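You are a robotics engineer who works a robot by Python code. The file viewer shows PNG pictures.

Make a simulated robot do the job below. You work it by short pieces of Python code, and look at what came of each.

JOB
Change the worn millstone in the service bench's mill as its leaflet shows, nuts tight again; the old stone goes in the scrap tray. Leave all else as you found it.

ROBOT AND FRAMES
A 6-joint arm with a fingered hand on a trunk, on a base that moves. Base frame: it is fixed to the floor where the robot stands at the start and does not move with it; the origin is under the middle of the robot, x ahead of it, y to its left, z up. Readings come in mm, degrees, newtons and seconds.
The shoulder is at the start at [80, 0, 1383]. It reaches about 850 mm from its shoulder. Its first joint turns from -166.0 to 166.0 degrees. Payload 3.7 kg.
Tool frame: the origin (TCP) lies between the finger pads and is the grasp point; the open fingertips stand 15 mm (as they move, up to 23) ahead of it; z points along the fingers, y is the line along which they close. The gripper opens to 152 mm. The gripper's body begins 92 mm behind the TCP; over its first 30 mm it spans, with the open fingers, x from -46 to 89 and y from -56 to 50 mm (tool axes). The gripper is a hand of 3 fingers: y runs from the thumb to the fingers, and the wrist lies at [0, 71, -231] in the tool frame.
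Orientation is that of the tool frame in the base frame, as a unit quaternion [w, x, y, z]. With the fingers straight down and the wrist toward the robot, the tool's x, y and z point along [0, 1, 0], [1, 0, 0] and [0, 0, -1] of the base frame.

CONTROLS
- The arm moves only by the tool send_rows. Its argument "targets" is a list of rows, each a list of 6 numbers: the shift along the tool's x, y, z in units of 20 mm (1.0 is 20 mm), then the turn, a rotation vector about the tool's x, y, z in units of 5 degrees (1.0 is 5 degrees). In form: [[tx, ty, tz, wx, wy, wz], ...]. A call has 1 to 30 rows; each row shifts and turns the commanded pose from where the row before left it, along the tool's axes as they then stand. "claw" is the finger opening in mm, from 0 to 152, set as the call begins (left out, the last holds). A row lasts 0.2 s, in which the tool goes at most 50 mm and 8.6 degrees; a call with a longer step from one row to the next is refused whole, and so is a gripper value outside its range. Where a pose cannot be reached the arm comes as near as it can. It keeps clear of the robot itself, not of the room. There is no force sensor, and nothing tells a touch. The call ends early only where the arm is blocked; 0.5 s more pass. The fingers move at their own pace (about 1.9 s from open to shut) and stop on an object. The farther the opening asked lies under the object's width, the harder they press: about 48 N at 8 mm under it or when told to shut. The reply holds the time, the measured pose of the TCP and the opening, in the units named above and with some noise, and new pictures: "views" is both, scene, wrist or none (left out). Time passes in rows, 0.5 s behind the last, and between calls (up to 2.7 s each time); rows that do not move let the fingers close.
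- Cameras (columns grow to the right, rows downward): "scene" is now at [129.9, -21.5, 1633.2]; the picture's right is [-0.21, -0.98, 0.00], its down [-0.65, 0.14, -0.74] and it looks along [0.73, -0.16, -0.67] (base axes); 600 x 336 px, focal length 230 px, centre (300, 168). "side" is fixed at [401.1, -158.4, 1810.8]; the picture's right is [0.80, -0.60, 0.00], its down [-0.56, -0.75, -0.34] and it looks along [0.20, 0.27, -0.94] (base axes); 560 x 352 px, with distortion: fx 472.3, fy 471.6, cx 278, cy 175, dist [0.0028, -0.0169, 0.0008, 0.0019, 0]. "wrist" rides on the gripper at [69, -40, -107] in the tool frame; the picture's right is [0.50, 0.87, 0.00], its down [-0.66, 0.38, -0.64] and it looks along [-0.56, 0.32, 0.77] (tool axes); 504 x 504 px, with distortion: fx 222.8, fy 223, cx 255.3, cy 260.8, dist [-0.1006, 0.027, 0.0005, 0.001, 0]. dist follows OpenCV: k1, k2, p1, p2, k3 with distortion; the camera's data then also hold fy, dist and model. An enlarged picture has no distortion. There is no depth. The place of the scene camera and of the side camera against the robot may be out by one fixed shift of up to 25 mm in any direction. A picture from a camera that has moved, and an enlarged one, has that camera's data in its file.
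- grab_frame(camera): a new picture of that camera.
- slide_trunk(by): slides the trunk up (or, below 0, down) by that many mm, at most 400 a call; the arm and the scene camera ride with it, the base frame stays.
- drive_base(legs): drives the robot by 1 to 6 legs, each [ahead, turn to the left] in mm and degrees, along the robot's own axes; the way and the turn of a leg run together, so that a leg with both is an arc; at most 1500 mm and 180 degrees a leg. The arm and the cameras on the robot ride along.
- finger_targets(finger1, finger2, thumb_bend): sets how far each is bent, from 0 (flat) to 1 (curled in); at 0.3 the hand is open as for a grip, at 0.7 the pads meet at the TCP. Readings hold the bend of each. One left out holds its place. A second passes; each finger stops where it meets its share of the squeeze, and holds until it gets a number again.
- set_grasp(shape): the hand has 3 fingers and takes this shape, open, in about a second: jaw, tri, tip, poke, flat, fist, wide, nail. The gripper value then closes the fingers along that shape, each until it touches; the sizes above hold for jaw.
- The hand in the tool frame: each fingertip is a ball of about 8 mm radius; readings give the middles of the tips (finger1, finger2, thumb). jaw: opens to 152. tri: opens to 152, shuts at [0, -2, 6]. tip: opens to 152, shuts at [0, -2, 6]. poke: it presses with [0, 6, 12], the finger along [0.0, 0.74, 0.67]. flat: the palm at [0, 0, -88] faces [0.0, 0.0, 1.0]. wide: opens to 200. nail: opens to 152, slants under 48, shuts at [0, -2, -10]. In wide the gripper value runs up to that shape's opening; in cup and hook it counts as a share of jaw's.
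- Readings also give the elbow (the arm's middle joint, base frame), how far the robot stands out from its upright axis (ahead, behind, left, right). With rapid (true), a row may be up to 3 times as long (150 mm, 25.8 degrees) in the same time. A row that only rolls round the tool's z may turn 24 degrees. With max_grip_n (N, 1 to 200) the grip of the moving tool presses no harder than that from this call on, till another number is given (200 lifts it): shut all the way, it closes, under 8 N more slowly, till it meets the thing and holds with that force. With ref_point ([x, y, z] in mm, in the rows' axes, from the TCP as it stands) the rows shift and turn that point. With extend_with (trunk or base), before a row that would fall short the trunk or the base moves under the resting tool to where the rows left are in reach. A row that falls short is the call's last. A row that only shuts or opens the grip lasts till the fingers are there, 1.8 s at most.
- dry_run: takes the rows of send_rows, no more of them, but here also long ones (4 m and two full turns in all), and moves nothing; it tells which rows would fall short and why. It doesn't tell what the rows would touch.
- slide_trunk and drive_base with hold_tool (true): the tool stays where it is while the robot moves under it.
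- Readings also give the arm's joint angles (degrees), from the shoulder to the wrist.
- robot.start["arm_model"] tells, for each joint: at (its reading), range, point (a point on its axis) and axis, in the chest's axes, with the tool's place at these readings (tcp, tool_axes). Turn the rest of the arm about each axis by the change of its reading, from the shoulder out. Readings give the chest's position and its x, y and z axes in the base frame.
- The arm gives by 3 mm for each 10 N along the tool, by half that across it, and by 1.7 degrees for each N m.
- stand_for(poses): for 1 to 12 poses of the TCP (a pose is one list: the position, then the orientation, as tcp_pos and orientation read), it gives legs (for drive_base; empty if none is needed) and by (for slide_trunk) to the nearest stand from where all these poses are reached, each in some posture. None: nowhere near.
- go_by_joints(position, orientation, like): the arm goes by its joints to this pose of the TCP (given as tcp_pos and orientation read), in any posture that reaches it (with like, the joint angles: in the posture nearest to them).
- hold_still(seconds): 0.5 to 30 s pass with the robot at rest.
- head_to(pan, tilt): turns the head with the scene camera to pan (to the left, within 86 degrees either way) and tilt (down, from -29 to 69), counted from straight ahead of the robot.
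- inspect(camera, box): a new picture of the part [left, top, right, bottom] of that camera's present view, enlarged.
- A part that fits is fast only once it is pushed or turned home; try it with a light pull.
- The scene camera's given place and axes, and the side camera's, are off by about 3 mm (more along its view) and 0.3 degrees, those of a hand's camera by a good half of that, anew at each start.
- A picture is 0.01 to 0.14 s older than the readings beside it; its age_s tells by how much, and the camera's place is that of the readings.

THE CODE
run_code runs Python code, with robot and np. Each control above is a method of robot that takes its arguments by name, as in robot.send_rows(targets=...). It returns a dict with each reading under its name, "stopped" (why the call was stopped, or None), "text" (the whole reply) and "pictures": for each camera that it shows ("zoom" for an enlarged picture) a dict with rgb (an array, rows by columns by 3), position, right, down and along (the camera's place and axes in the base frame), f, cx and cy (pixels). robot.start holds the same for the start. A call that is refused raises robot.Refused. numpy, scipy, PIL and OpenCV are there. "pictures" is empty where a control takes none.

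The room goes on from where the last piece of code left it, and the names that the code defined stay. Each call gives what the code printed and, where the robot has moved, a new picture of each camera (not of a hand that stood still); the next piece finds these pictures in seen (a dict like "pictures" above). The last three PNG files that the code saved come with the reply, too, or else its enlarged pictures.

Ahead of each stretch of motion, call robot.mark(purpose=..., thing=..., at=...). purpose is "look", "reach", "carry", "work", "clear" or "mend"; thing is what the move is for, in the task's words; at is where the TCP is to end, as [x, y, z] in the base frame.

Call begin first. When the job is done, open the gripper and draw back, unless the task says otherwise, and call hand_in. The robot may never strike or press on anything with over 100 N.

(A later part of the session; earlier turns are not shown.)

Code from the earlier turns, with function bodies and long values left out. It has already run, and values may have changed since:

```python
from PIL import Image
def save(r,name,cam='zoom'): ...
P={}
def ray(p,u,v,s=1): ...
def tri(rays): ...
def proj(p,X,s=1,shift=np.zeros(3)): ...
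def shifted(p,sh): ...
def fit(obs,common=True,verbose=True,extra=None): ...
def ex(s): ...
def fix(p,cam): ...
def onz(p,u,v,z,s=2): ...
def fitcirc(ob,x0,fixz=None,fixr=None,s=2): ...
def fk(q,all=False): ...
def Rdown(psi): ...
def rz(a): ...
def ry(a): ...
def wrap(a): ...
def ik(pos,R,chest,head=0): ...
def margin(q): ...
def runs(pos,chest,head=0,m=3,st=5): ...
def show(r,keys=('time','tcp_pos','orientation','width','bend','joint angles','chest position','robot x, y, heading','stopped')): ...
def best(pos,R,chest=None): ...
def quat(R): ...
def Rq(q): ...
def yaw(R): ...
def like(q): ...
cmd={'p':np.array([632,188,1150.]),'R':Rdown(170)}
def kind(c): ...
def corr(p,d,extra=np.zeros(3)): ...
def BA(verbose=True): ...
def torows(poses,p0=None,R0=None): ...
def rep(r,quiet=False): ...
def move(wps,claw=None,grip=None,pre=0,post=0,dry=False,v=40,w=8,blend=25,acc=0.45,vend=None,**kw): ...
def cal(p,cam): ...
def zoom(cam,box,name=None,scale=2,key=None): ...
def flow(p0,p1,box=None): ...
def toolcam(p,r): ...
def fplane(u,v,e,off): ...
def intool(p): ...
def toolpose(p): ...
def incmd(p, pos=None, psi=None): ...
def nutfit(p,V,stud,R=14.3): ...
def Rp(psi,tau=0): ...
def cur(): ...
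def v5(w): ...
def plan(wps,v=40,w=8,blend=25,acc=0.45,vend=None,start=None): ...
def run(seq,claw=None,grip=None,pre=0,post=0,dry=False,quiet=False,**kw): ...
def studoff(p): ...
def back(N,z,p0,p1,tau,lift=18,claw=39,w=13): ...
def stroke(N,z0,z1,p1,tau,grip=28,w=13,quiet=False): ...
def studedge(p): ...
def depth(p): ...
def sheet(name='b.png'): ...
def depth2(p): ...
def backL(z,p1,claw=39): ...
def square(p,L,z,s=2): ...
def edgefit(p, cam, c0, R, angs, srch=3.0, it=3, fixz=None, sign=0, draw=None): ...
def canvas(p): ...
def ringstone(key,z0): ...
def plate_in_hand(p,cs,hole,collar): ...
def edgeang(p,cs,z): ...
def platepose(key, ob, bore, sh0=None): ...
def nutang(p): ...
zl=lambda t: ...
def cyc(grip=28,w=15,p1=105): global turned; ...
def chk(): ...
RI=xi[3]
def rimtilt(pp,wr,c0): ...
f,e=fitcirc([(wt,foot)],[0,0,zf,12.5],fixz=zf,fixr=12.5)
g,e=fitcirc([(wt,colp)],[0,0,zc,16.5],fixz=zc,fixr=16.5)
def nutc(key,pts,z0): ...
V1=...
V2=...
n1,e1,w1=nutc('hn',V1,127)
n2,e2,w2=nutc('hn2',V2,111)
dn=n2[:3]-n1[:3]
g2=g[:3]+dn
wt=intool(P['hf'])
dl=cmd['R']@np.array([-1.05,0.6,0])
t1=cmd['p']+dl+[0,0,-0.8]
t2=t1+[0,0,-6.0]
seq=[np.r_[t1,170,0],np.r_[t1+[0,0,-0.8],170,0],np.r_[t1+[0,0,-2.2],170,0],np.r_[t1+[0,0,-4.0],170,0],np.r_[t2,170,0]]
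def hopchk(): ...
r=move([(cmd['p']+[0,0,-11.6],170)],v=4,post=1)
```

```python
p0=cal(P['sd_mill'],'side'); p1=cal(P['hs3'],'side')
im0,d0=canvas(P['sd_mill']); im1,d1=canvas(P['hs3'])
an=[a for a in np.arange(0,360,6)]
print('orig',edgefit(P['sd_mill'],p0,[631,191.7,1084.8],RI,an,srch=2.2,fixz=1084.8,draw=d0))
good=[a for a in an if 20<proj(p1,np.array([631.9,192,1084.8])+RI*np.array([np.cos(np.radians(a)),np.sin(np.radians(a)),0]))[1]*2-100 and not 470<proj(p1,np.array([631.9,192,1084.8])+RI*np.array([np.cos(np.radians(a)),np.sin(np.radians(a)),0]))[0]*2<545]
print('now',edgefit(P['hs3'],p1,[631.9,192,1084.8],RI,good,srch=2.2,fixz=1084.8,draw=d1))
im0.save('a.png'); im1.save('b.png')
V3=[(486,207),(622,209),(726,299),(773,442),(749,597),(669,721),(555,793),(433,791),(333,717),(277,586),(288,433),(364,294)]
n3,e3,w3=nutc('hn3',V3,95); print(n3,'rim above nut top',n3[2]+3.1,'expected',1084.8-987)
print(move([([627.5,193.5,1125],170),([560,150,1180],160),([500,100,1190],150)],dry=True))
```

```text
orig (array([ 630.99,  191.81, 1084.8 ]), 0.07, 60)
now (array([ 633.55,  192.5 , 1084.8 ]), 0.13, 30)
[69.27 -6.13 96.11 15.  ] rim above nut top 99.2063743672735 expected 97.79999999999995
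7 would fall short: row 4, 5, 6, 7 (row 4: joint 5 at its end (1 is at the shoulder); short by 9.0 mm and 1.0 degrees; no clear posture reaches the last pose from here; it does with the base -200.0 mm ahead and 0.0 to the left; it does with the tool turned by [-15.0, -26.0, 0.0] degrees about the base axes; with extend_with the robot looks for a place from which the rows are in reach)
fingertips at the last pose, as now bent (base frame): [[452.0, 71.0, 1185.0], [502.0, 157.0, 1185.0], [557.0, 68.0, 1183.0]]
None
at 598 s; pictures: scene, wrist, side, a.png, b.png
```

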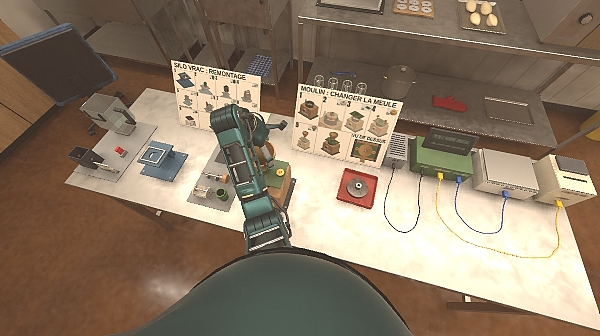

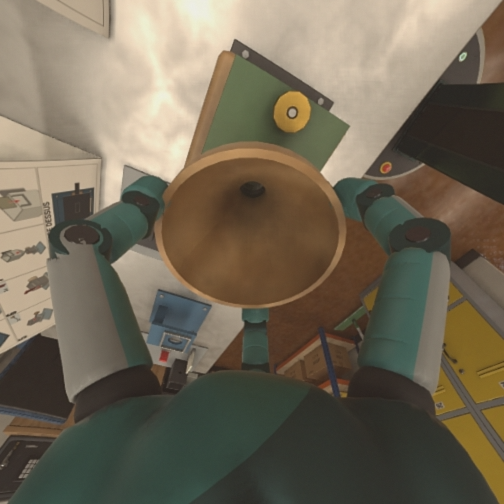

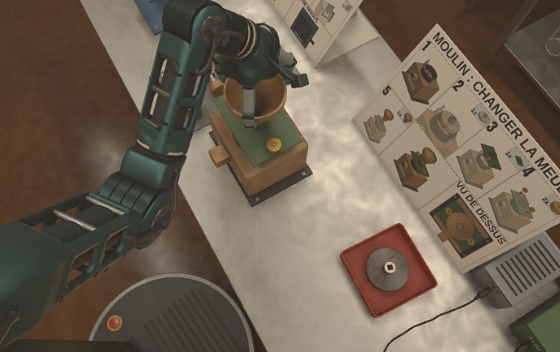

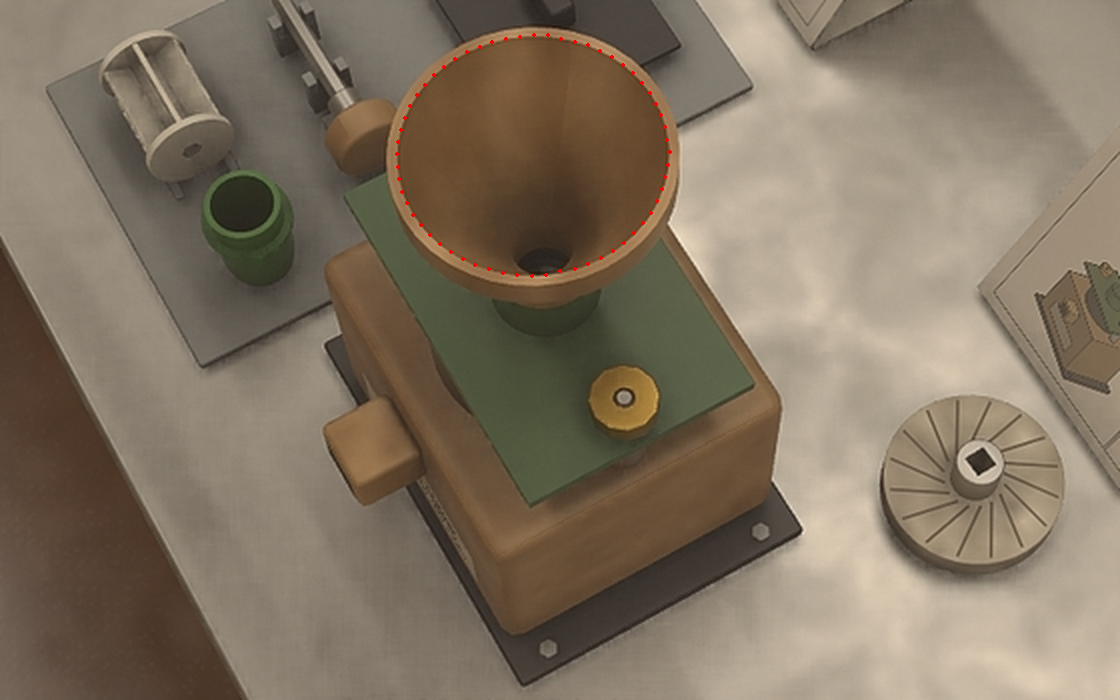

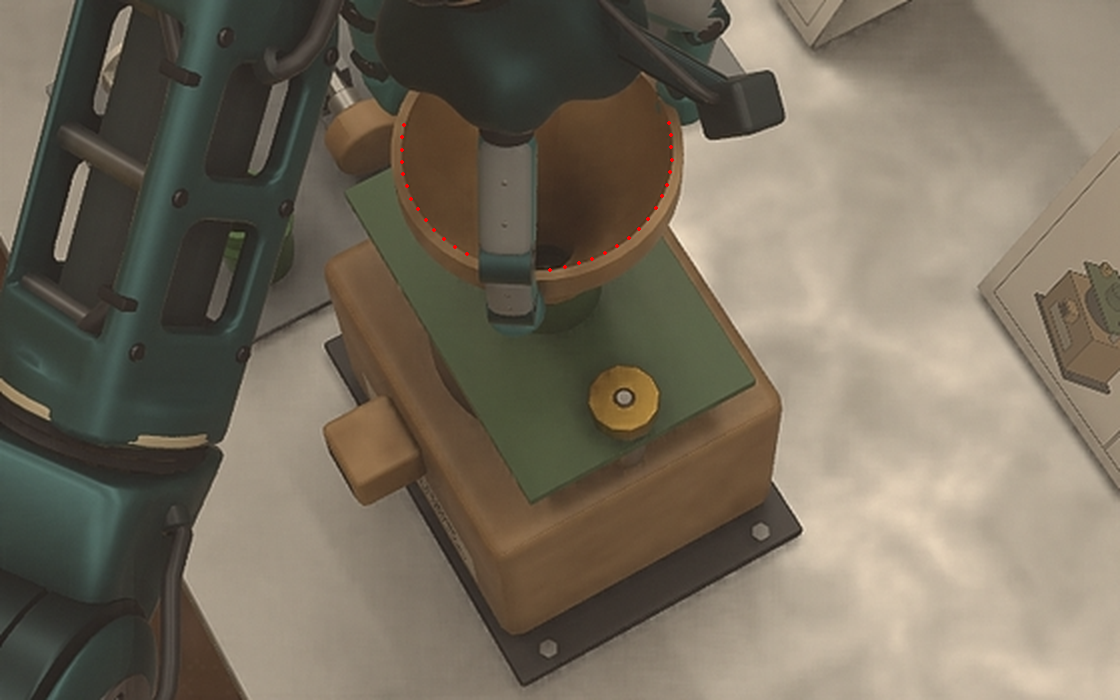

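```python
wp=[([628,193,1128],170),([590,130,1140],158),([530,-20,1120],138)]
seq=[cur()]*2+plan(wp,v=36,blend=20,acc=0.35)
rows=torows([(s[:3],Rp(s[3],s[4])) for s in seq]); t=robot.dry_run(targets=rows)['text']; print(t)
print(np.round(np.array(seq),1)[:8])
assert 'every row is in reach' in t
robot.mark(purpose='clear',thing='hopper',at=[530,-20,1120])
r=run(seq,claw=140,grip=200)
p=zoom('side',[200,58,320,210],'a.png',key='fin_side')
p1=p; im1,d1=canvas(P['fin_side'])
print('now',edgefit(P['fin_side'],p1,[632,192,1084.8],RI,an,srch=3.5,fixz=1084.8), edgefit(P['fin_side'],p1,[632,192,1084.8],RI,an,srch=3.5), 'orig',edgefit(P['sd_mill'],p0,[631,191.7,1084.8],RI,an,srch=2.2))
p=zoom('scene',[215,115,315,215],'b.png',key='fin_sc')
p=zoom('side',[320,205,460,335],'c.png',key='fin_tray')
```

```text
every row is in reach
fingertips at the last pose, as now bent (base frame): [[477.0, -38.0, 1115.0], [544.0, 36.0, 1115.0], [578.0, -63.0, 1114.0]]
[[ 627.5  193.6 1080.6  170.     0. ]
 [ 627.5  193.6 1080.6  170.     0. ]
 [ 627.6  193.4 1092.6  170.     0. ]
 [ 627.3  192.1 1116.5  169.8    0. ]
 [ 613.1  168.4 1132.7  165.3    0. ]
 [ 595.7  139.2 1137.9  159.8    0. ]
 [ 581.3  108.2 1137.1  155.1    0. ]
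 [ 568.6   76.5 1132.9  150.9    0. ]]
t 601.9 cmd [ 530.  -20. 1120.] 138.0 dp [-0.2 -1.2  1. ] drot [-0.01, -0.26, -0.1] w 140.9 q [-5.2, 12.7, 0.0, 133.9, -31.0, -113.5, -153.7] cz 1476.3 stop None
now (array([ 632.1 ,  192.72, 1084.8 ]), 0.04, 60) (array([ 631.94,  192.46, 1085.36]), 0.04, 60) orig (array([ 630.91,  191.67, 1085.07]), 0.14, 60)
at 602 s; pictures: scene, wrist, side, a.png, b.png, c.png
```

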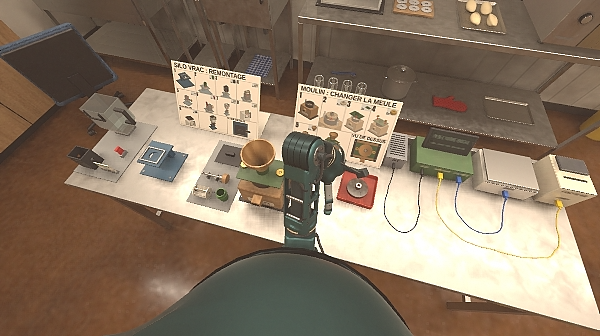

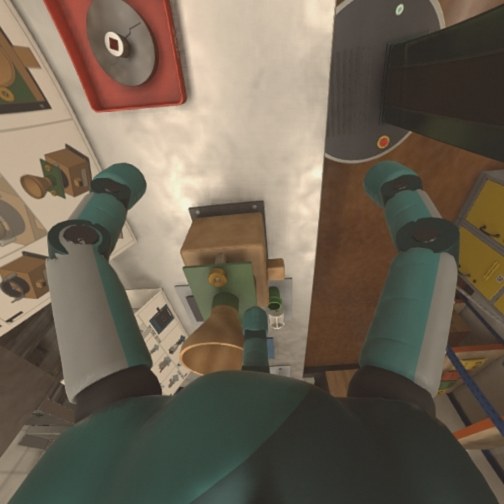

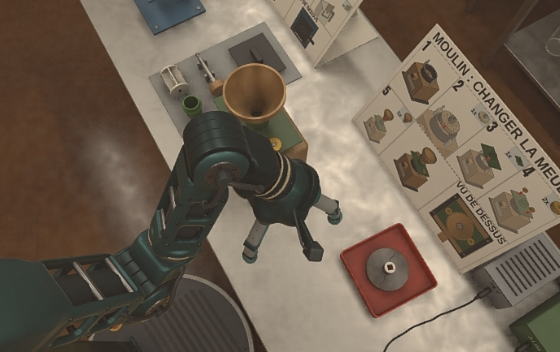

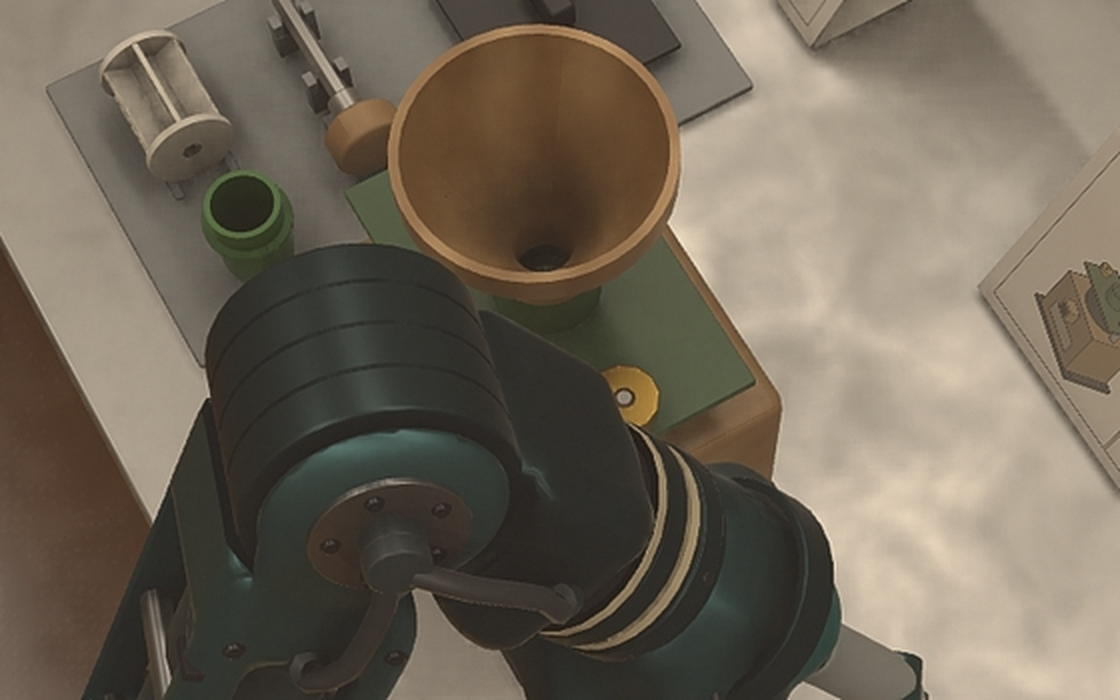

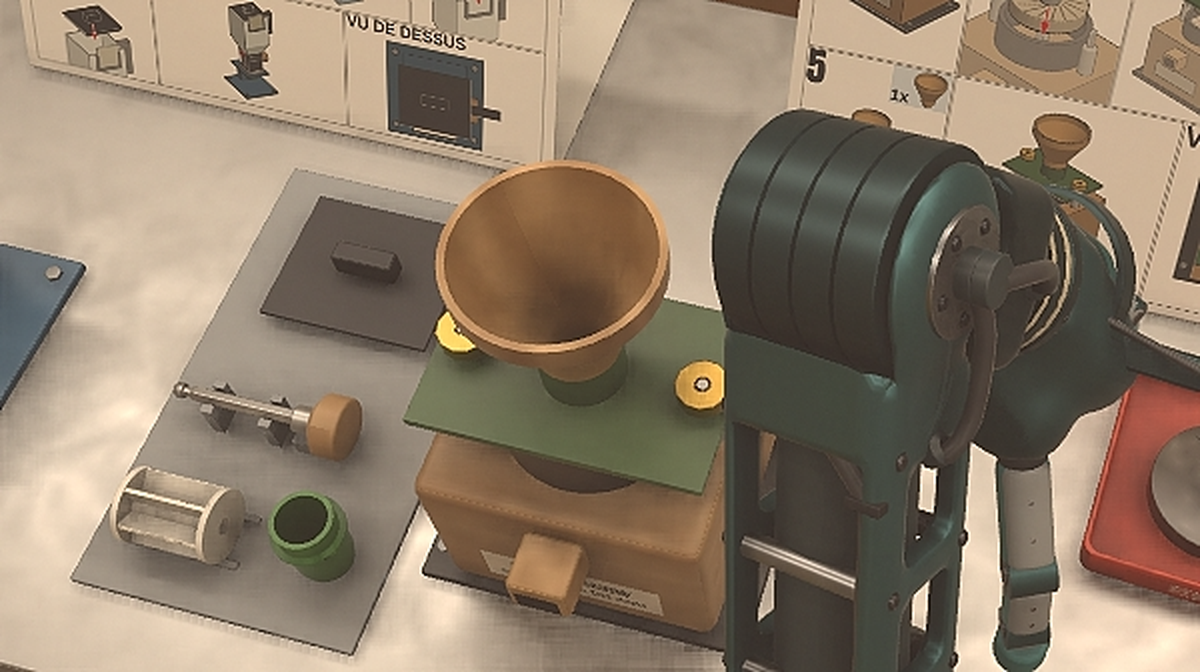

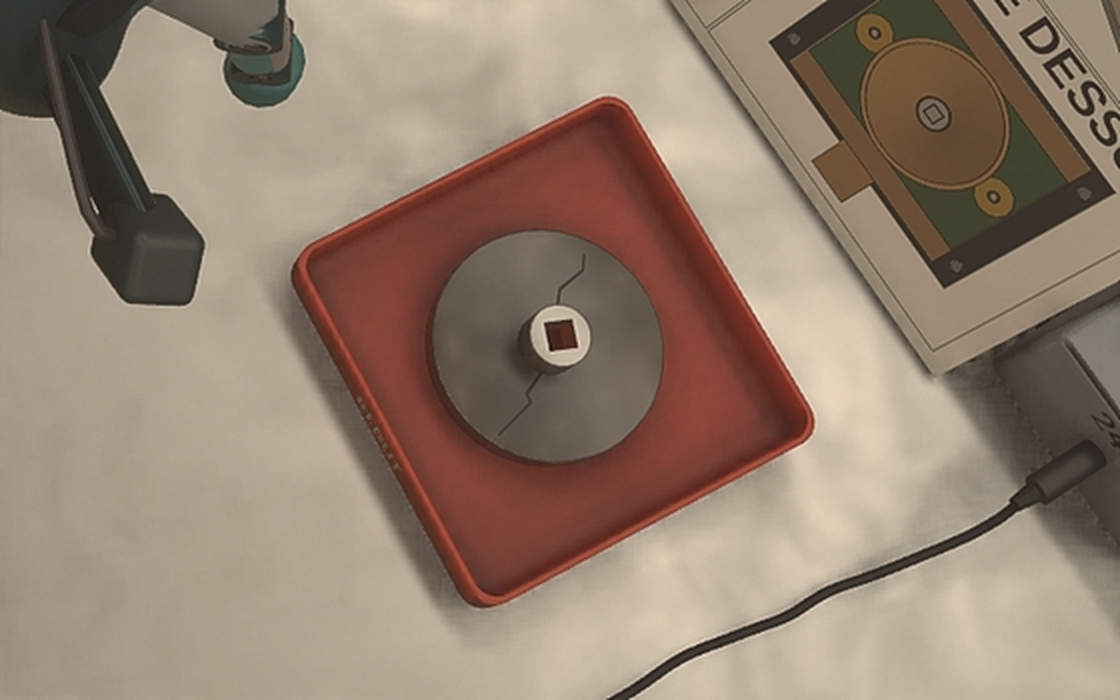

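```python
zoom('wrist',[160,225,300,365],'a.png',key='fin_w')
a=robot.start['pictures']['side']['rgb']; b=robot.grab_frame(camera='side')['pictures']['side']['rgb']
Image.fromarray(np.vstack([a,b])).resize((840,1056),Image.LANCZOS).save('b.png')
a=robot.start['pictures']['scene']['rgb']; b=robot.grab_frame(camera='scene')['pictures']['scene']['rgb']
Image.fromarray(np.vstack([a,b])).resize((1080,1210),Image.LANCZOS).save('c.png')
```

```text
at 602 s; pictures: a.png, b.png, c.png
```

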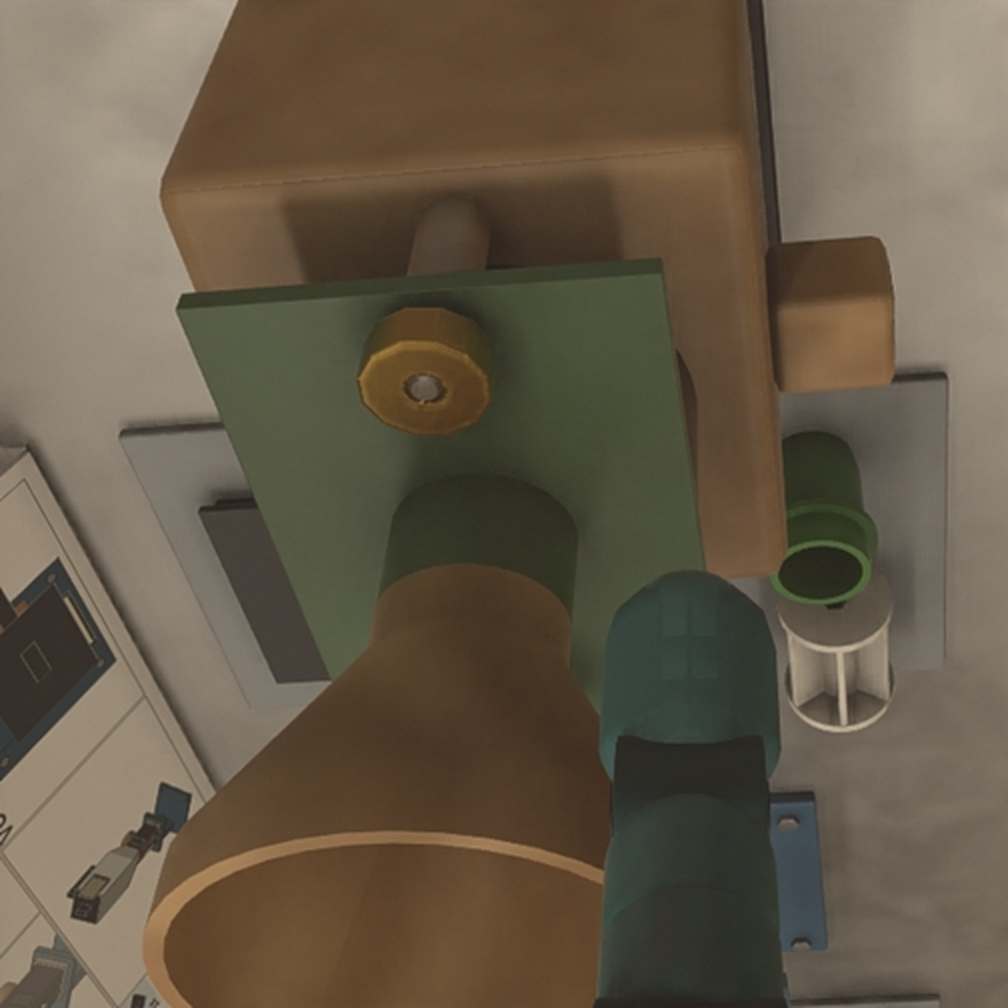

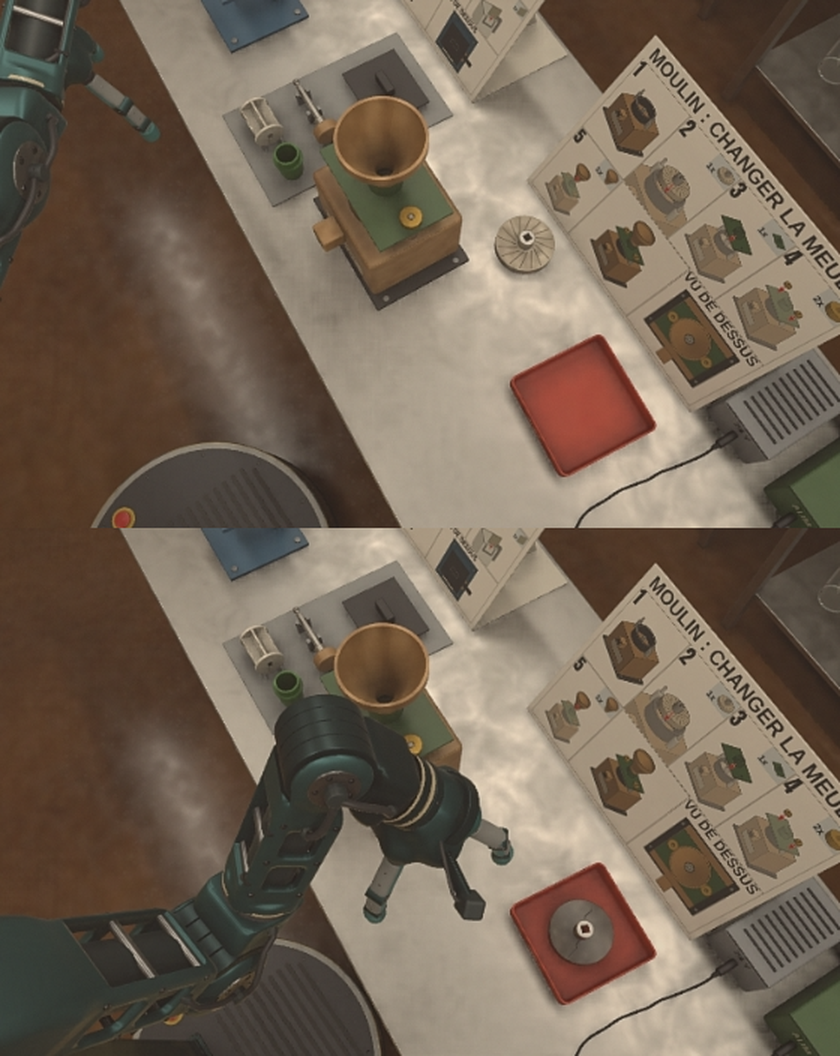

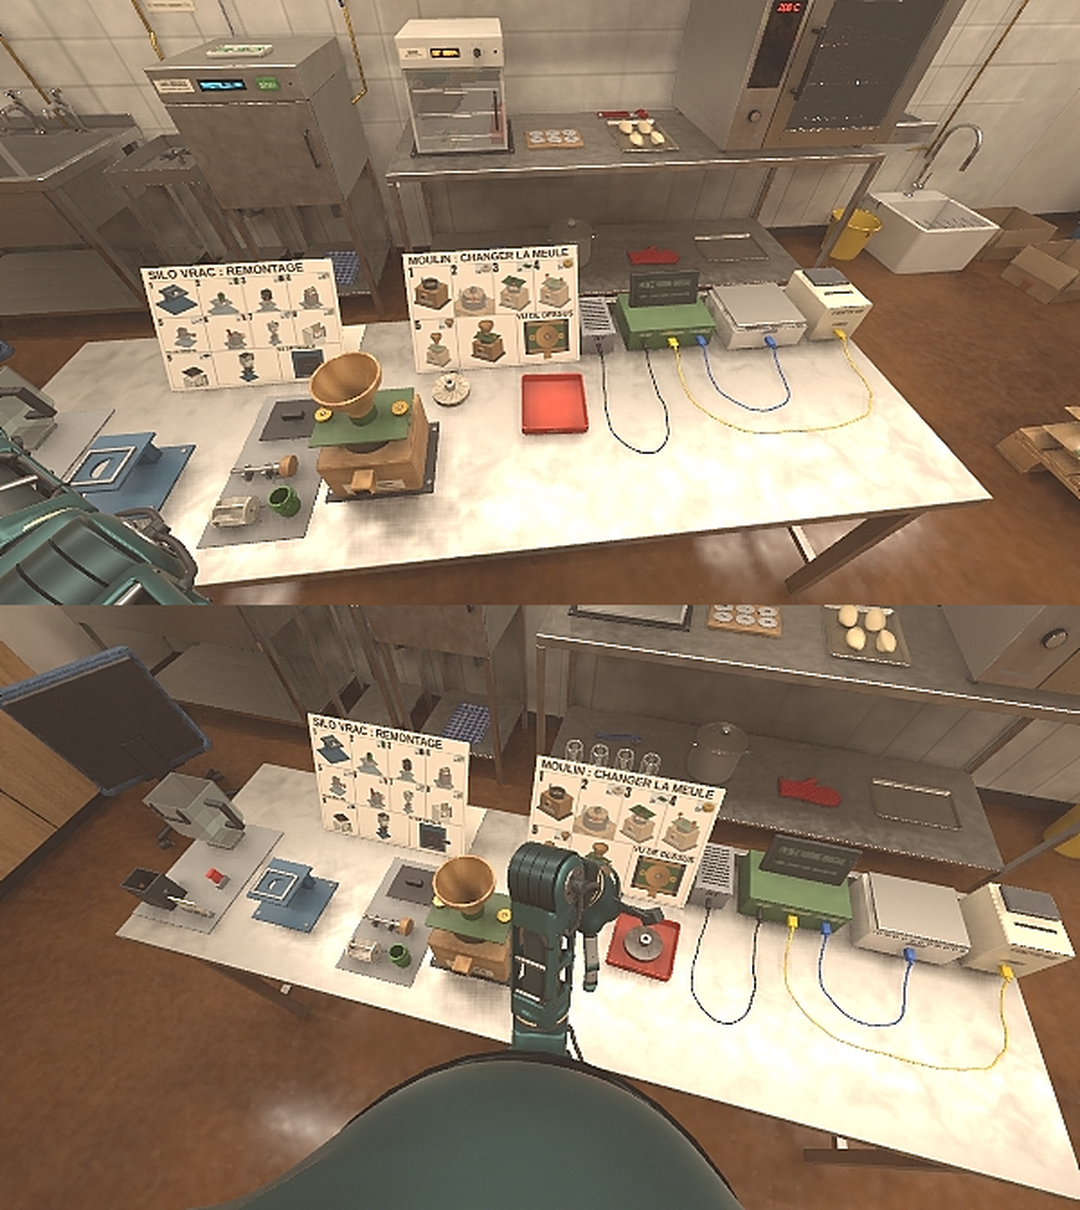

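Request:
hand_in()

```text
Handed in.
```

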